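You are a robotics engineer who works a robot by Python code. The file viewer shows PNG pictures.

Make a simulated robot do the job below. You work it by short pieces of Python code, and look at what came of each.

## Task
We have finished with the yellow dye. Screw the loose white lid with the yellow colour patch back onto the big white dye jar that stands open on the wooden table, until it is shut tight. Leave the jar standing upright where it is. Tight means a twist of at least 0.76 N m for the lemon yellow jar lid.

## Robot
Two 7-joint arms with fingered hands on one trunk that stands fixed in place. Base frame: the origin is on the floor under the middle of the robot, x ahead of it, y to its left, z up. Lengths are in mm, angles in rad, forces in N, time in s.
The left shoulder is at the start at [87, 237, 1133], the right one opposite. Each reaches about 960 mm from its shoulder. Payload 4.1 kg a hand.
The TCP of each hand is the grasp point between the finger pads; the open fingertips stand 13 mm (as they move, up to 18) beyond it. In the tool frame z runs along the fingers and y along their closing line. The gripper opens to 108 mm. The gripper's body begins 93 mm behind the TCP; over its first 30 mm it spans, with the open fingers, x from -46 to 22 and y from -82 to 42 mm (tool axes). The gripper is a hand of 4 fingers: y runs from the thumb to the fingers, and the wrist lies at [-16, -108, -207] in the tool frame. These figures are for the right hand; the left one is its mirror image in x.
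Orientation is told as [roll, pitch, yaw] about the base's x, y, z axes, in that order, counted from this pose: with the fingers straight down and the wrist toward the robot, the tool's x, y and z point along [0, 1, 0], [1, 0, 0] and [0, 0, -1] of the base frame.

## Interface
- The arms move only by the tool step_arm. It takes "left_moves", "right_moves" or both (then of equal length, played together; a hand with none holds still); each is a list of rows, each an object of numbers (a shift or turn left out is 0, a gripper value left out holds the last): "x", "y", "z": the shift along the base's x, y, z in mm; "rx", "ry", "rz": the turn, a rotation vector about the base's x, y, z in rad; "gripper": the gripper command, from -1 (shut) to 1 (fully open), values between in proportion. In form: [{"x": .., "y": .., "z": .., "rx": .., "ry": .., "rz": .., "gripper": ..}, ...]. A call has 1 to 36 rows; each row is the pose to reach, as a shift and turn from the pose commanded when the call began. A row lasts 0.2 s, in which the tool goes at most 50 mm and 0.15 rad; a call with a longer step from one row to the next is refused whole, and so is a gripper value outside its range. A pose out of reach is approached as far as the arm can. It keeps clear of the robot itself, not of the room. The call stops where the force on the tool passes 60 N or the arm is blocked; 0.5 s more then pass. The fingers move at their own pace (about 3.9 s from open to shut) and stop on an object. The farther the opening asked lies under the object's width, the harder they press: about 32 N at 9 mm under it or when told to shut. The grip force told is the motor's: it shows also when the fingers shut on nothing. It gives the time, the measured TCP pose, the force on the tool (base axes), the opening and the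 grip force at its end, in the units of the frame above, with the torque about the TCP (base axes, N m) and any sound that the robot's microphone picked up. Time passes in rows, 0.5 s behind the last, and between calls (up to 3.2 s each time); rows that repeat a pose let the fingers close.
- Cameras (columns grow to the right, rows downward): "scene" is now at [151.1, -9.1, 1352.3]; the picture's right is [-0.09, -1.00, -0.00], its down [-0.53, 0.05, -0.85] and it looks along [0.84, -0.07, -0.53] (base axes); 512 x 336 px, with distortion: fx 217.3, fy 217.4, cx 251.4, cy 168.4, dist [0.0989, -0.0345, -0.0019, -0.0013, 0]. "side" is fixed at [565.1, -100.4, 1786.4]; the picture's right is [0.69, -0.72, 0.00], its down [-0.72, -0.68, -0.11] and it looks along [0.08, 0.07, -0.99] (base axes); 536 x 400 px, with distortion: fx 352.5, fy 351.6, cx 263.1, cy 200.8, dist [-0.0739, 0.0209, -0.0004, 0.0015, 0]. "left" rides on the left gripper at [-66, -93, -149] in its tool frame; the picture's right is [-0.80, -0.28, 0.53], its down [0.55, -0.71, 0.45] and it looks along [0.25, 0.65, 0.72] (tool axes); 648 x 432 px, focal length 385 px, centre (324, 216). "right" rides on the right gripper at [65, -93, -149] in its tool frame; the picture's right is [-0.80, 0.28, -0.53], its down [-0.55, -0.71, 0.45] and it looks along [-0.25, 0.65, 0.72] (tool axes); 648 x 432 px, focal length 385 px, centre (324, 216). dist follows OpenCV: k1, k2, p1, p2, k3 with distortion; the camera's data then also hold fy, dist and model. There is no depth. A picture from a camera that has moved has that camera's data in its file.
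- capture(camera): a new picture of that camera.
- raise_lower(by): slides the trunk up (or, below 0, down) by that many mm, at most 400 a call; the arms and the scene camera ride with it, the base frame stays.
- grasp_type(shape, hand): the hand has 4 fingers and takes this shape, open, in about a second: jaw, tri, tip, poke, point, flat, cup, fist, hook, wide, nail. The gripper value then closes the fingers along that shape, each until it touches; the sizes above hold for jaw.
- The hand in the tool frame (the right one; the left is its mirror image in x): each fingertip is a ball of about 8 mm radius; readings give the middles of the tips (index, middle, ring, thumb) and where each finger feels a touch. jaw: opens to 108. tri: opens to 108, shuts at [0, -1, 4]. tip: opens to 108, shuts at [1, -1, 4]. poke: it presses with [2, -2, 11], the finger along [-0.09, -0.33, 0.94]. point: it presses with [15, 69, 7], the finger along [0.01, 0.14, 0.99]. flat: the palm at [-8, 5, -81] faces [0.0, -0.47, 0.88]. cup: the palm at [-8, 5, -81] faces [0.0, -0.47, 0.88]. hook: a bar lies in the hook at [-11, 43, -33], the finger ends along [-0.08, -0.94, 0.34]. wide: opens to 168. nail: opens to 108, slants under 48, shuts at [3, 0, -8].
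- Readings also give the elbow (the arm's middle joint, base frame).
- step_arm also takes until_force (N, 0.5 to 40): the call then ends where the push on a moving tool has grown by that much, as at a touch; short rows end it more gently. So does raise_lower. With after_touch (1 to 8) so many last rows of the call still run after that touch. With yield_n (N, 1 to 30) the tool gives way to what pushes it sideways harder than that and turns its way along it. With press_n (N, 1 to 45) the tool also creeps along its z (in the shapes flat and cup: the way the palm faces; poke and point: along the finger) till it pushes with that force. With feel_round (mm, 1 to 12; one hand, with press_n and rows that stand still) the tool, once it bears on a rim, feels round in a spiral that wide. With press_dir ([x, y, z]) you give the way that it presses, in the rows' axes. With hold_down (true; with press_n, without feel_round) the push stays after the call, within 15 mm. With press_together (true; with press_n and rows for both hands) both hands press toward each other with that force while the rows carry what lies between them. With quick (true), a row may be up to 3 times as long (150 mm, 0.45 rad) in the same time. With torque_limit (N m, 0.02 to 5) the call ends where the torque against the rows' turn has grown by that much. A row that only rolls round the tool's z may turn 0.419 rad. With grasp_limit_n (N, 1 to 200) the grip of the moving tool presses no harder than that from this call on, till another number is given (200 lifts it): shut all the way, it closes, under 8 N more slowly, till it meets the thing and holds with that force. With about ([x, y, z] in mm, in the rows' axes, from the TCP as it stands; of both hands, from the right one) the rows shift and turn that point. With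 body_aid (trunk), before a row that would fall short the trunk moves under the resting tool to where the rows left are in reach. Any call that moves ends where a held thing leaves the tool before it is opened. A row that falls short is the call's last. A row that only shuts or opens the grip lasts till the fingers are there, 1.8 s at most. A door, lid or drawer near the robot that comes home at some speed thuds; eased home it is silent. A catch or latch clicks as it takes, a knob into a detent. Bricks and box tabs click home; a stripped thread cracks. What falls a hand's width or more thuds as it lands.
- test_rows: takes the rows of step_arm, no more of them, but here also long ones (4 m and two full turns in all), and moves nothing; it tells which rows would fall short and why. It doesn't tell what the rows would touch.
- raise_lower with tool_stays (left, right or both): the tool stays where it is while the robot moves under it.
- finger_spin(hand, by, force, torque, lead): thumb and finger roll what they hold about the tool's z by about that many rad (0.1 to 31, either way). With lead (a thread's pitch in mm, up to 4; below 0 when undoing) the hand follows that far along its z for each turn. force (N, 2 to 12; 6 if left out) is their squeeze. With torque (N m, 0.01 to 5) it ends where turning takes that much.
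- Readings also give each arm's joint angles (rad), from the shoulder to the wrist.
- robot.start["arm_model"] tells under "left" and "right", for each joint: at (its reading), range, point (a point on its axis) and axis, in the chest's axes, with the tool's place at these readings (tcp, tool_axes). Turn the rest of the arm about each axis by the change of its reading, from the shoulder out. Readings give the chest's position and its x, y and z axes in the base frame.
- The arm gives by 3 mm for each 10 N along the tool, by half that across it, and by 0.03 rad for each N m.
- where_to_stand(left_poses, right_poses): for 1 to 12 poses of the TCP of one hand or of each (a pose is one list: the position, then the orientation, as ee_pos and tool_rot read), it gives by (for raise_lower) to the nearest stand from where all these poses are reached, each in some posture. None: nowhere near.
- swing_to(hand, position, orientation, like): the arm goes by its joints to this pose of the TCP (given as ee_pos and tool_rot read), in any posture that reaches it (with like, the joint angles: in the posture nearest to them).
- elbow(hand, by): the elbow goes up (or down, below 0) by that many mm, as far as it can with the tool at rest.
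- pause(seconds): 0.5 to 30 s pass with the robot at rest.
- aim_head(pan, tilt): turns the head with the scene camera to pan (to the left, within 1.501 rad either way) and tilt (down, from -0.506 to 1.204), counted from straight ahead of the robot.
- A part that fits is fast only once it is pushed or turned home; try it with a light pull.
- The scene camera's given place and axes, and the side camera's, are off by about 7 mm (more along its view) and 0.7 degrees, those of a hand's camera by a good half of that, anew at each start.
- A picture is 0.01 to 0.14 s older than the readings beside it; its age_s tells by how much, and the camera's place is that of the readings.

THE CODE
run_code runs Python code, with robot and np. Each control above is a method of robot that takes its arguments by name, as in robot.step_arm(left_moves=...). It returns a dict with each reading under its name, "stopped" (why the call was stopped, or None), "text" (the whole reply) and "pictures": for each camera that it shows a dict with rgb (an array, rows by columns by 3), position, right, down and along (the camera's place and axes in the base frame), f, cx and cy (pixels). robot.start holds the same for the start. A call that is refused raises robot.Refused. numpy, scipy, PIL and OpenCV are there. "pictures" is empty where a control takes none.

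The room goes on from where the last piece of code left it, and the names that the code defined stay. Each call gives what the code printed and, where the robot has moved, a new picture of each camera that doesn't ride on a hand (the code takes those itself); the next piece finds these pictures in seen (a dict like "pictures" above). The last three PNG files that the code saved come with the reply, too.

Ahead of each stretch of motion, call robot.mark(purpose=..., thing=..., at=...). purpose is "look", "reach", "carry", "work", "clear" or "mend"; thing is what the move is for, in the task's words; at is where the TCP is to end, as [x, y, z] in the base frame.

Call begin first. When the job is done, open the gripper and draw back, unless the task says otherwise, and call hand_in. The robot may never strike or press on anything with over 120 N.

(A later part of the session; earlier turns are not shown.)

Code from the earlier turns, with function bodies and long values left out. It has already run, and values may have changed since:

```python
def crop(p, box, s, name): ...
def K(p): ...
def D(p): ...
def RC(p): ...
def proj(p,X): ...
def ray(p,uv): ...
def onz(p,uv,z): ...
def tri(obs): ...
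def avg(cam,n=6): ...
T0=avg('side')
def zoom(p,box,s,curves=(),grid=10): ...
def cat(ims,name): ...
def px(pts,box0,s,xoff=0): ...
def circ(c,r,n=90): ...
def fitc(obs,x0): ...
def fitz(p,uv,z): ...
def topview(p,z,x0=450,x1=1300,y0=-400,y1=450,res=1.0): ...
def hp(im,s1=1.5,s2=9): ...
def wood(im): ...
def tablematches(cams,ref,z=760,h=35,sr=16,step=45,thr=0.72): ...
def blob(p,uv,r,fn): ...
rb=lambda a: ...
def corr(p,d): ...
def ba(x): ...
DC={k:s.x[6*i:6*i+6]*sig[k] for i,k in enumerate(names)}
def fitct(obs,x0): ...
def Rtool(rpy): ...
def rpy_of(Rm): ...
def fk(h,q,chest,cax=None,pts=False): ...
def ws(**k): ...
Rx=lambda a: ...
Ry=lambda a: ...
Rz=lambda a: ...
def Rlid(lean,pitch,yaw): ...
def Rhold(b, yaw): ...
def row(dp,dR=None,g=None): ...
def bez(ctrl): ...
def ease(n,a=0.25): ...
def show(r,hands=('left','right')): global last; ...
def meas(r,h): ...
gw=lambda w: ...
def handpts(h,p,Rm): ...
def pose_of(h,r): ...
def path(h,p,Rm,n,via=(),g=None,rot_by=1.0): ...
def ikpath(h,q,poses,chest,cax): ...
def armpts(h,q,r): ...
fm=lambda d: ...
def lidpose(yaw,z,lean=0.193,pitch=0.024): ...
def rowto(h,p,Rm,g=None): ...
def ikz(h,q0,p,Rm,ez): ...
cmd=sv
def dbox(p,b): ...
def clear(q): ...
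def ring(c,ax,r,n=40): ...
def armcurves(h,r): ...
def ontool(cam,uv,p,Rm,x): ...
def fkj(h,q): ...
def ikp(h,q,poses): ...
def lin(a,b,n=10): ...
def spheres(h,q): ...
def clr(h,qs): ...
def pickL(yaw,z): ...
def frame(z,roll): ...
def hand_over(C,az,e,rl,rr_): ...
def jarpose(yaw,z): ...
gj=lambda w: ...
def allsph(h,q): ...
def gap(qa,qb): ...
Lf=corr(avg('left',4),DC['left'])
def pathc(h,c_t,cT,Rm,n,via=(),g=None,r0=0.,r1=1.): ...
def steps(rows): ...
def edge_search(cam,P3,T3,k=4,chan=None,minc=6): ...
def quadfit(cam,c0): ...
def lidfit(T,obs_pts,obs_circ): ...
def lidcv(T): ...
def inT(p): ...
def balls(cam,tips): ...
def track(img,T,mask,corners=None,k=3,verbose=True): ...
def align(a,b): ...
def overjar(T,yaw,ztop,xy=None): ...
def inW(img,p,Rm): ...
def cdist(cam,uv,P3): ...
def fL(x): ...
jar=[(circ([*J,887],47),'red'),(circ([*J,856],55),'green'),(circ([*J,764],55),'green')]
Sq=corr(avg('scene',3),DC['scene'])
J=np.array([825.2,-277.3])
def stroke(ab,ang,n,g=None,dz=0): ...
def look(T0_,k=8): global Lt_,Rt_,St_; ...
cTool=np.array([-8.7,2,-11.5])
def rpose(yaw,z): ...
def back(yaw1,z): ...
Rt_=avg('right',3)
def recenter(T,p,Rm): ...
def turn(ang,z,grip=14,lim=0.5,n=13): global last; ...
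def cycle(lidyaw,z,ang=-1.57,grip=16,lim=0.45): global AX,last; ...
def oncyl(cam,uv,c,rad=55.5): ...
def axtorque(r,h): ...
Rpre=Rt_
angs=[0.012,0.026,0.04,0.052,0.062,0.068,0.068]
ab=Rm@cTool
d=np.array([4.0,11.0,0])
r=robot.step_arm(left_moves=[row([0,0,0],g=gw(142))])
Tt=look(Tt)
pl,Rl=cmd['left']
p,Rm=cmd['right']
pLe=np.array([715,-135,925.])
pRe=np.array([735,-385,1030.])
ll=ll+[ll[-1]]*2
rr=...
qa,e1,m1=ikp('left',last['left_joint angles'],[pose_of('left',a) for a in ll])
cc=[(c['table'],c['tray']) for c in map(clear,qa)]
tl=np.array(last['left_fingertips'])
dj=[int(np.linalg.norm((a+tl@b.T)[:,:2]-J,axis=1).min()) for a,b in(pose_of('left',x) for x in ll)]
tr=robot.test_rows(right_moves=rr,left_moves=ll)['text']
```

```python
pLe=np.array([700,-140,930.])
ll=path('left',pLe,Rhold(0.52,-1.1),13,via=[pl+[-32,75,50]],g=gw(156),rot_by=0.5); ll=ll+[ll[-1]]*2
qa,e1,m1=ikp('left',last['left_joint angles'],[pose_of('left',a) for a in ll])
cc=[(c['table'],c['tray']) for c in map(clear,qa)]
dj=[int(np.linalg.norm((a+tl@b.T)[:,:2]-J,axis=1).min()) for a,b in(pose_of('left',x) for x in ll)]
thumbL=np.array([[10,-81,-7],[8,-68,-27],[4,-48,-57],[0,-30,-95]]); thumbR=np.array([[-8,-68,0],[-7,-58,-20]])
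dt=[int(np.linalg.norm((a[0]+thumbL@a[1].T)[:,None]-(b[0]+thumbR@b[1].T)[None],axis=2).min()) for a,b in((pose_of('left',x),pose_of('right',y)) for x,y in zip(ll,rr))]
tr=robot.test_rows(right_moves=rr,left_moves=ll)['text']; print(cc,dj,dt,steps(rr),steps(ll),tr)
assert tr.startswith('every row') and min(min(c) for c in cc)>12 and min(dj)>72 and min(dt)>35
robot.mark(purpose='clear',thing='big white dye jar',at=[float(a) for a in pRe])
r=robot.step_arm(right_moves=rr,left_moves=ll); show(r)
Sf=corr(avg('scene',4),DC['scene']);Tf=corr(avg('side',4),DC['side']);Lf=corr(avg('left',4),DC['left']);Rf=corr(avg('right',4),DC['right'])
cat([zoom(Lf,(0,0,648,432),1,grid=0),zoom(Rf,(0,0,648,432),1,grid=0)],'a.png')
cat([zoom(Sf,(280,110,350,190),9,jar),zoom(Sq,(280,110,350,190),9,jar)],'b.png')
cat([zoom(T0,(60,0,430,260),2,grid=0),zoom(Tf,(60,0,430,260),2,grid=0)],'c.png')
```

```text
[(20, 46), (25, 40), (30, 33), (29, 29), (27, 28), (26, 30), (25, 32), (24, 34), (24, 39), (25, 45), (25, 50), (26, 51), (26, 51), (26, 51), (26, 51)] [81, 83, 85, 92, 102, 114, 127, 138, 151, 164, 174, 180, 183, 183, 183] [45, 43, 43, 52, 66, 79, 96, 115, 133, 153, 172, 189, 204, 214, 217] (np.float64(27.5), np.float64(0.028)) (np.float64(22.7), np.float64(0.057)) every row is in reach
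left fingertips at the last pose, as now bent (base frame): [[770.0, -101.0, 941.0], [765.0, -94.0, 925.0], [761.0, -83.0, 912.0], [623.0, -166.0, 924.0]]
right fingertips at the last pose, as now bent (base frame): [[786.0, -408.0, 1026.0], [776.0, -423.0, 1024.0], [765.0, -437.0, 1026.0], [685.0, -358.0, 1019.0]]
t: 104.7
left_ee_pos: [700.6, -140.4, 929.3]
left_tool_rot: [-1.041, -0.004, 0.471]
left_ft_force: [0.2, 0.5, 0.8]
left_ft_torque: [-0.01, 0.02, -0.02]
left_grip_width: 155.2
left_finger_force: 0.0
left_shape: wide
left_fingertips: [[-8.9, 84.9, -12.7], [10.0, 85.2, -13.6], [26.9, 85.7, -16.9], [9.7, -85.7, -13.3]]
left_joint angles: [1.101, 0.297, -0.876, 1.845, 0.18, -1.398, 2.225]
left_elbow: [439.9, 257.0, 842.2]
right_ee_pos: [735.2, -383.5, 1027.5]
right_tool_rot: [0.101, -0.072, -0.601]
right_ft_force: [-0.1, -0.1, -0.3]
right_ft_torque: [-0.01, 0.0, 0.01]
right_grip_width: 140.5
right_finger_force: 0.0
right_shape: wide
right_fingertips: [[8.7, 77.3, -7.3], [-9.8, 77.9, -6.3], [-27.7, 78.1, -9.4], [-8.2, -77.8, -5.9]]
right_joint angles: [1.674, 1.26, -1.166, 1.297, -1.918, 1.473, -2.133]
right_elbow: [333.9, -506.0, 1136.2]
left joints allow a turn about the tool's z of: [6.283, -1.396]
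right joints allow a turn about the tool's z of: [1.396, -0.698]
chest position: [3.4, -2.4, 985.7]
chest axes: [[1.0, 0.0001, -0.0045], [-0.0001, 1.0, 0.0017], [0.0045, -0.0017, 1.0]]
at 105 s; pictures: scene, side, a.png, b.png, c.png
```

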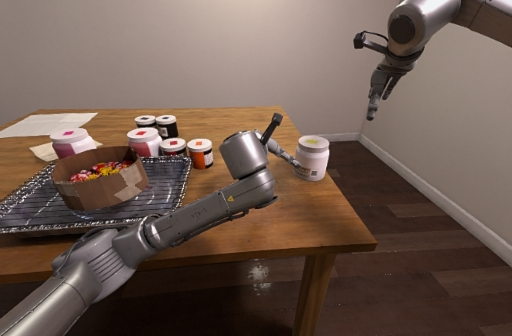

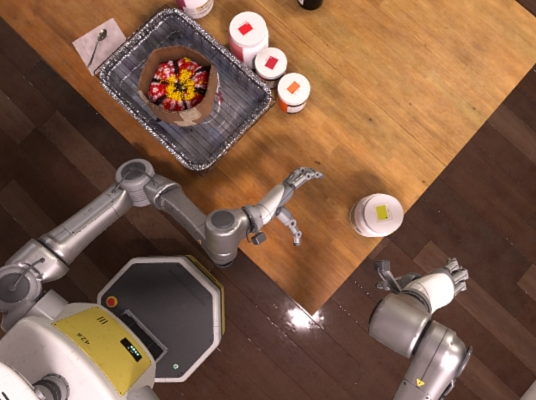

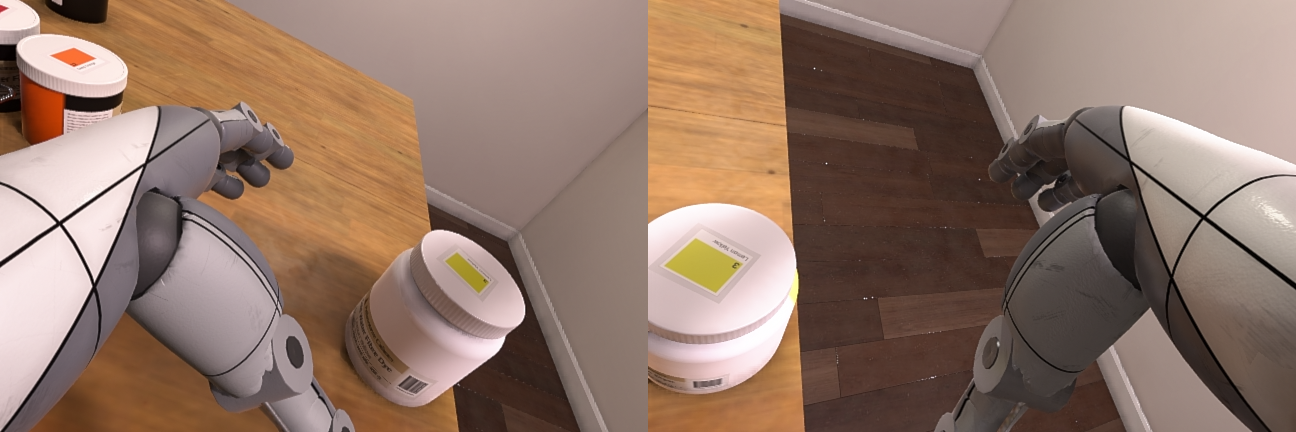

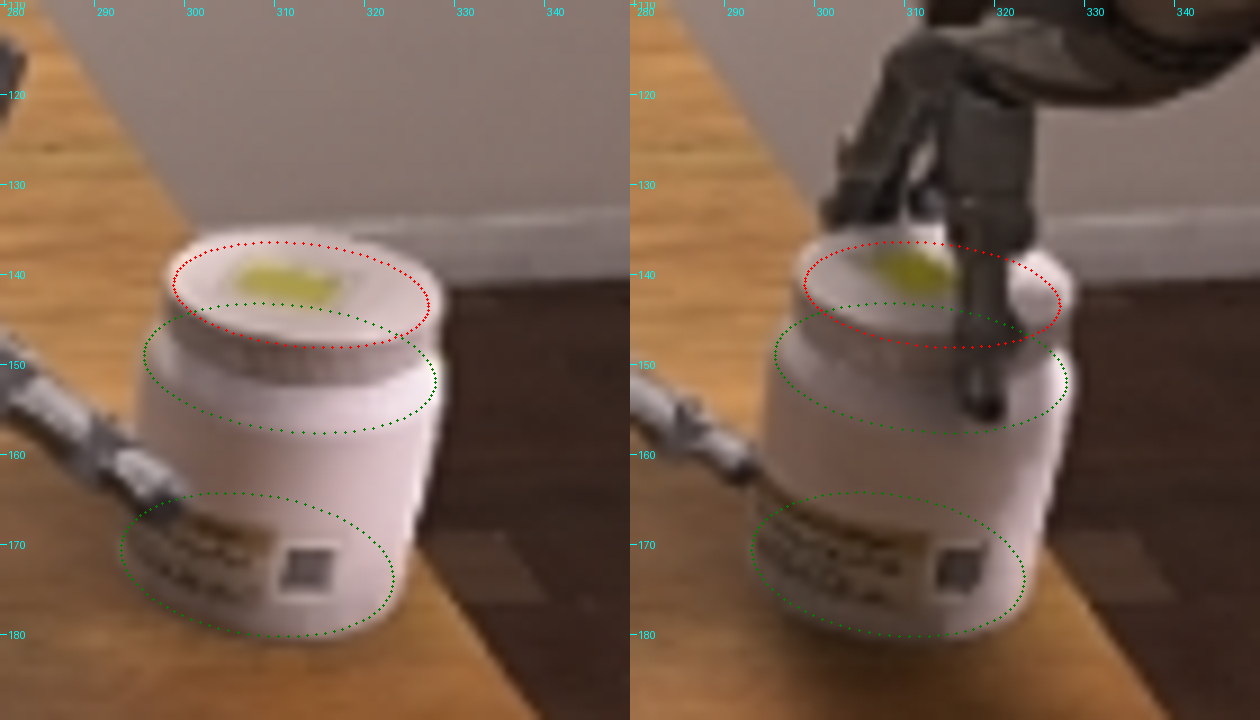

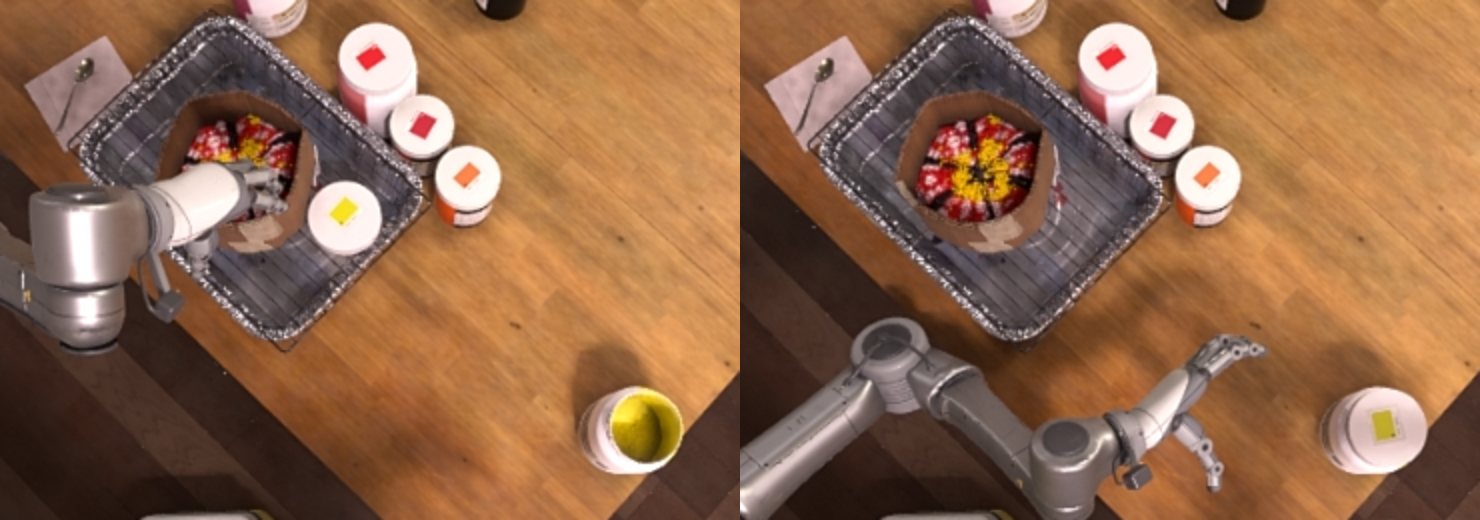

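Request:
hand_in()

```text
Handed in.
```

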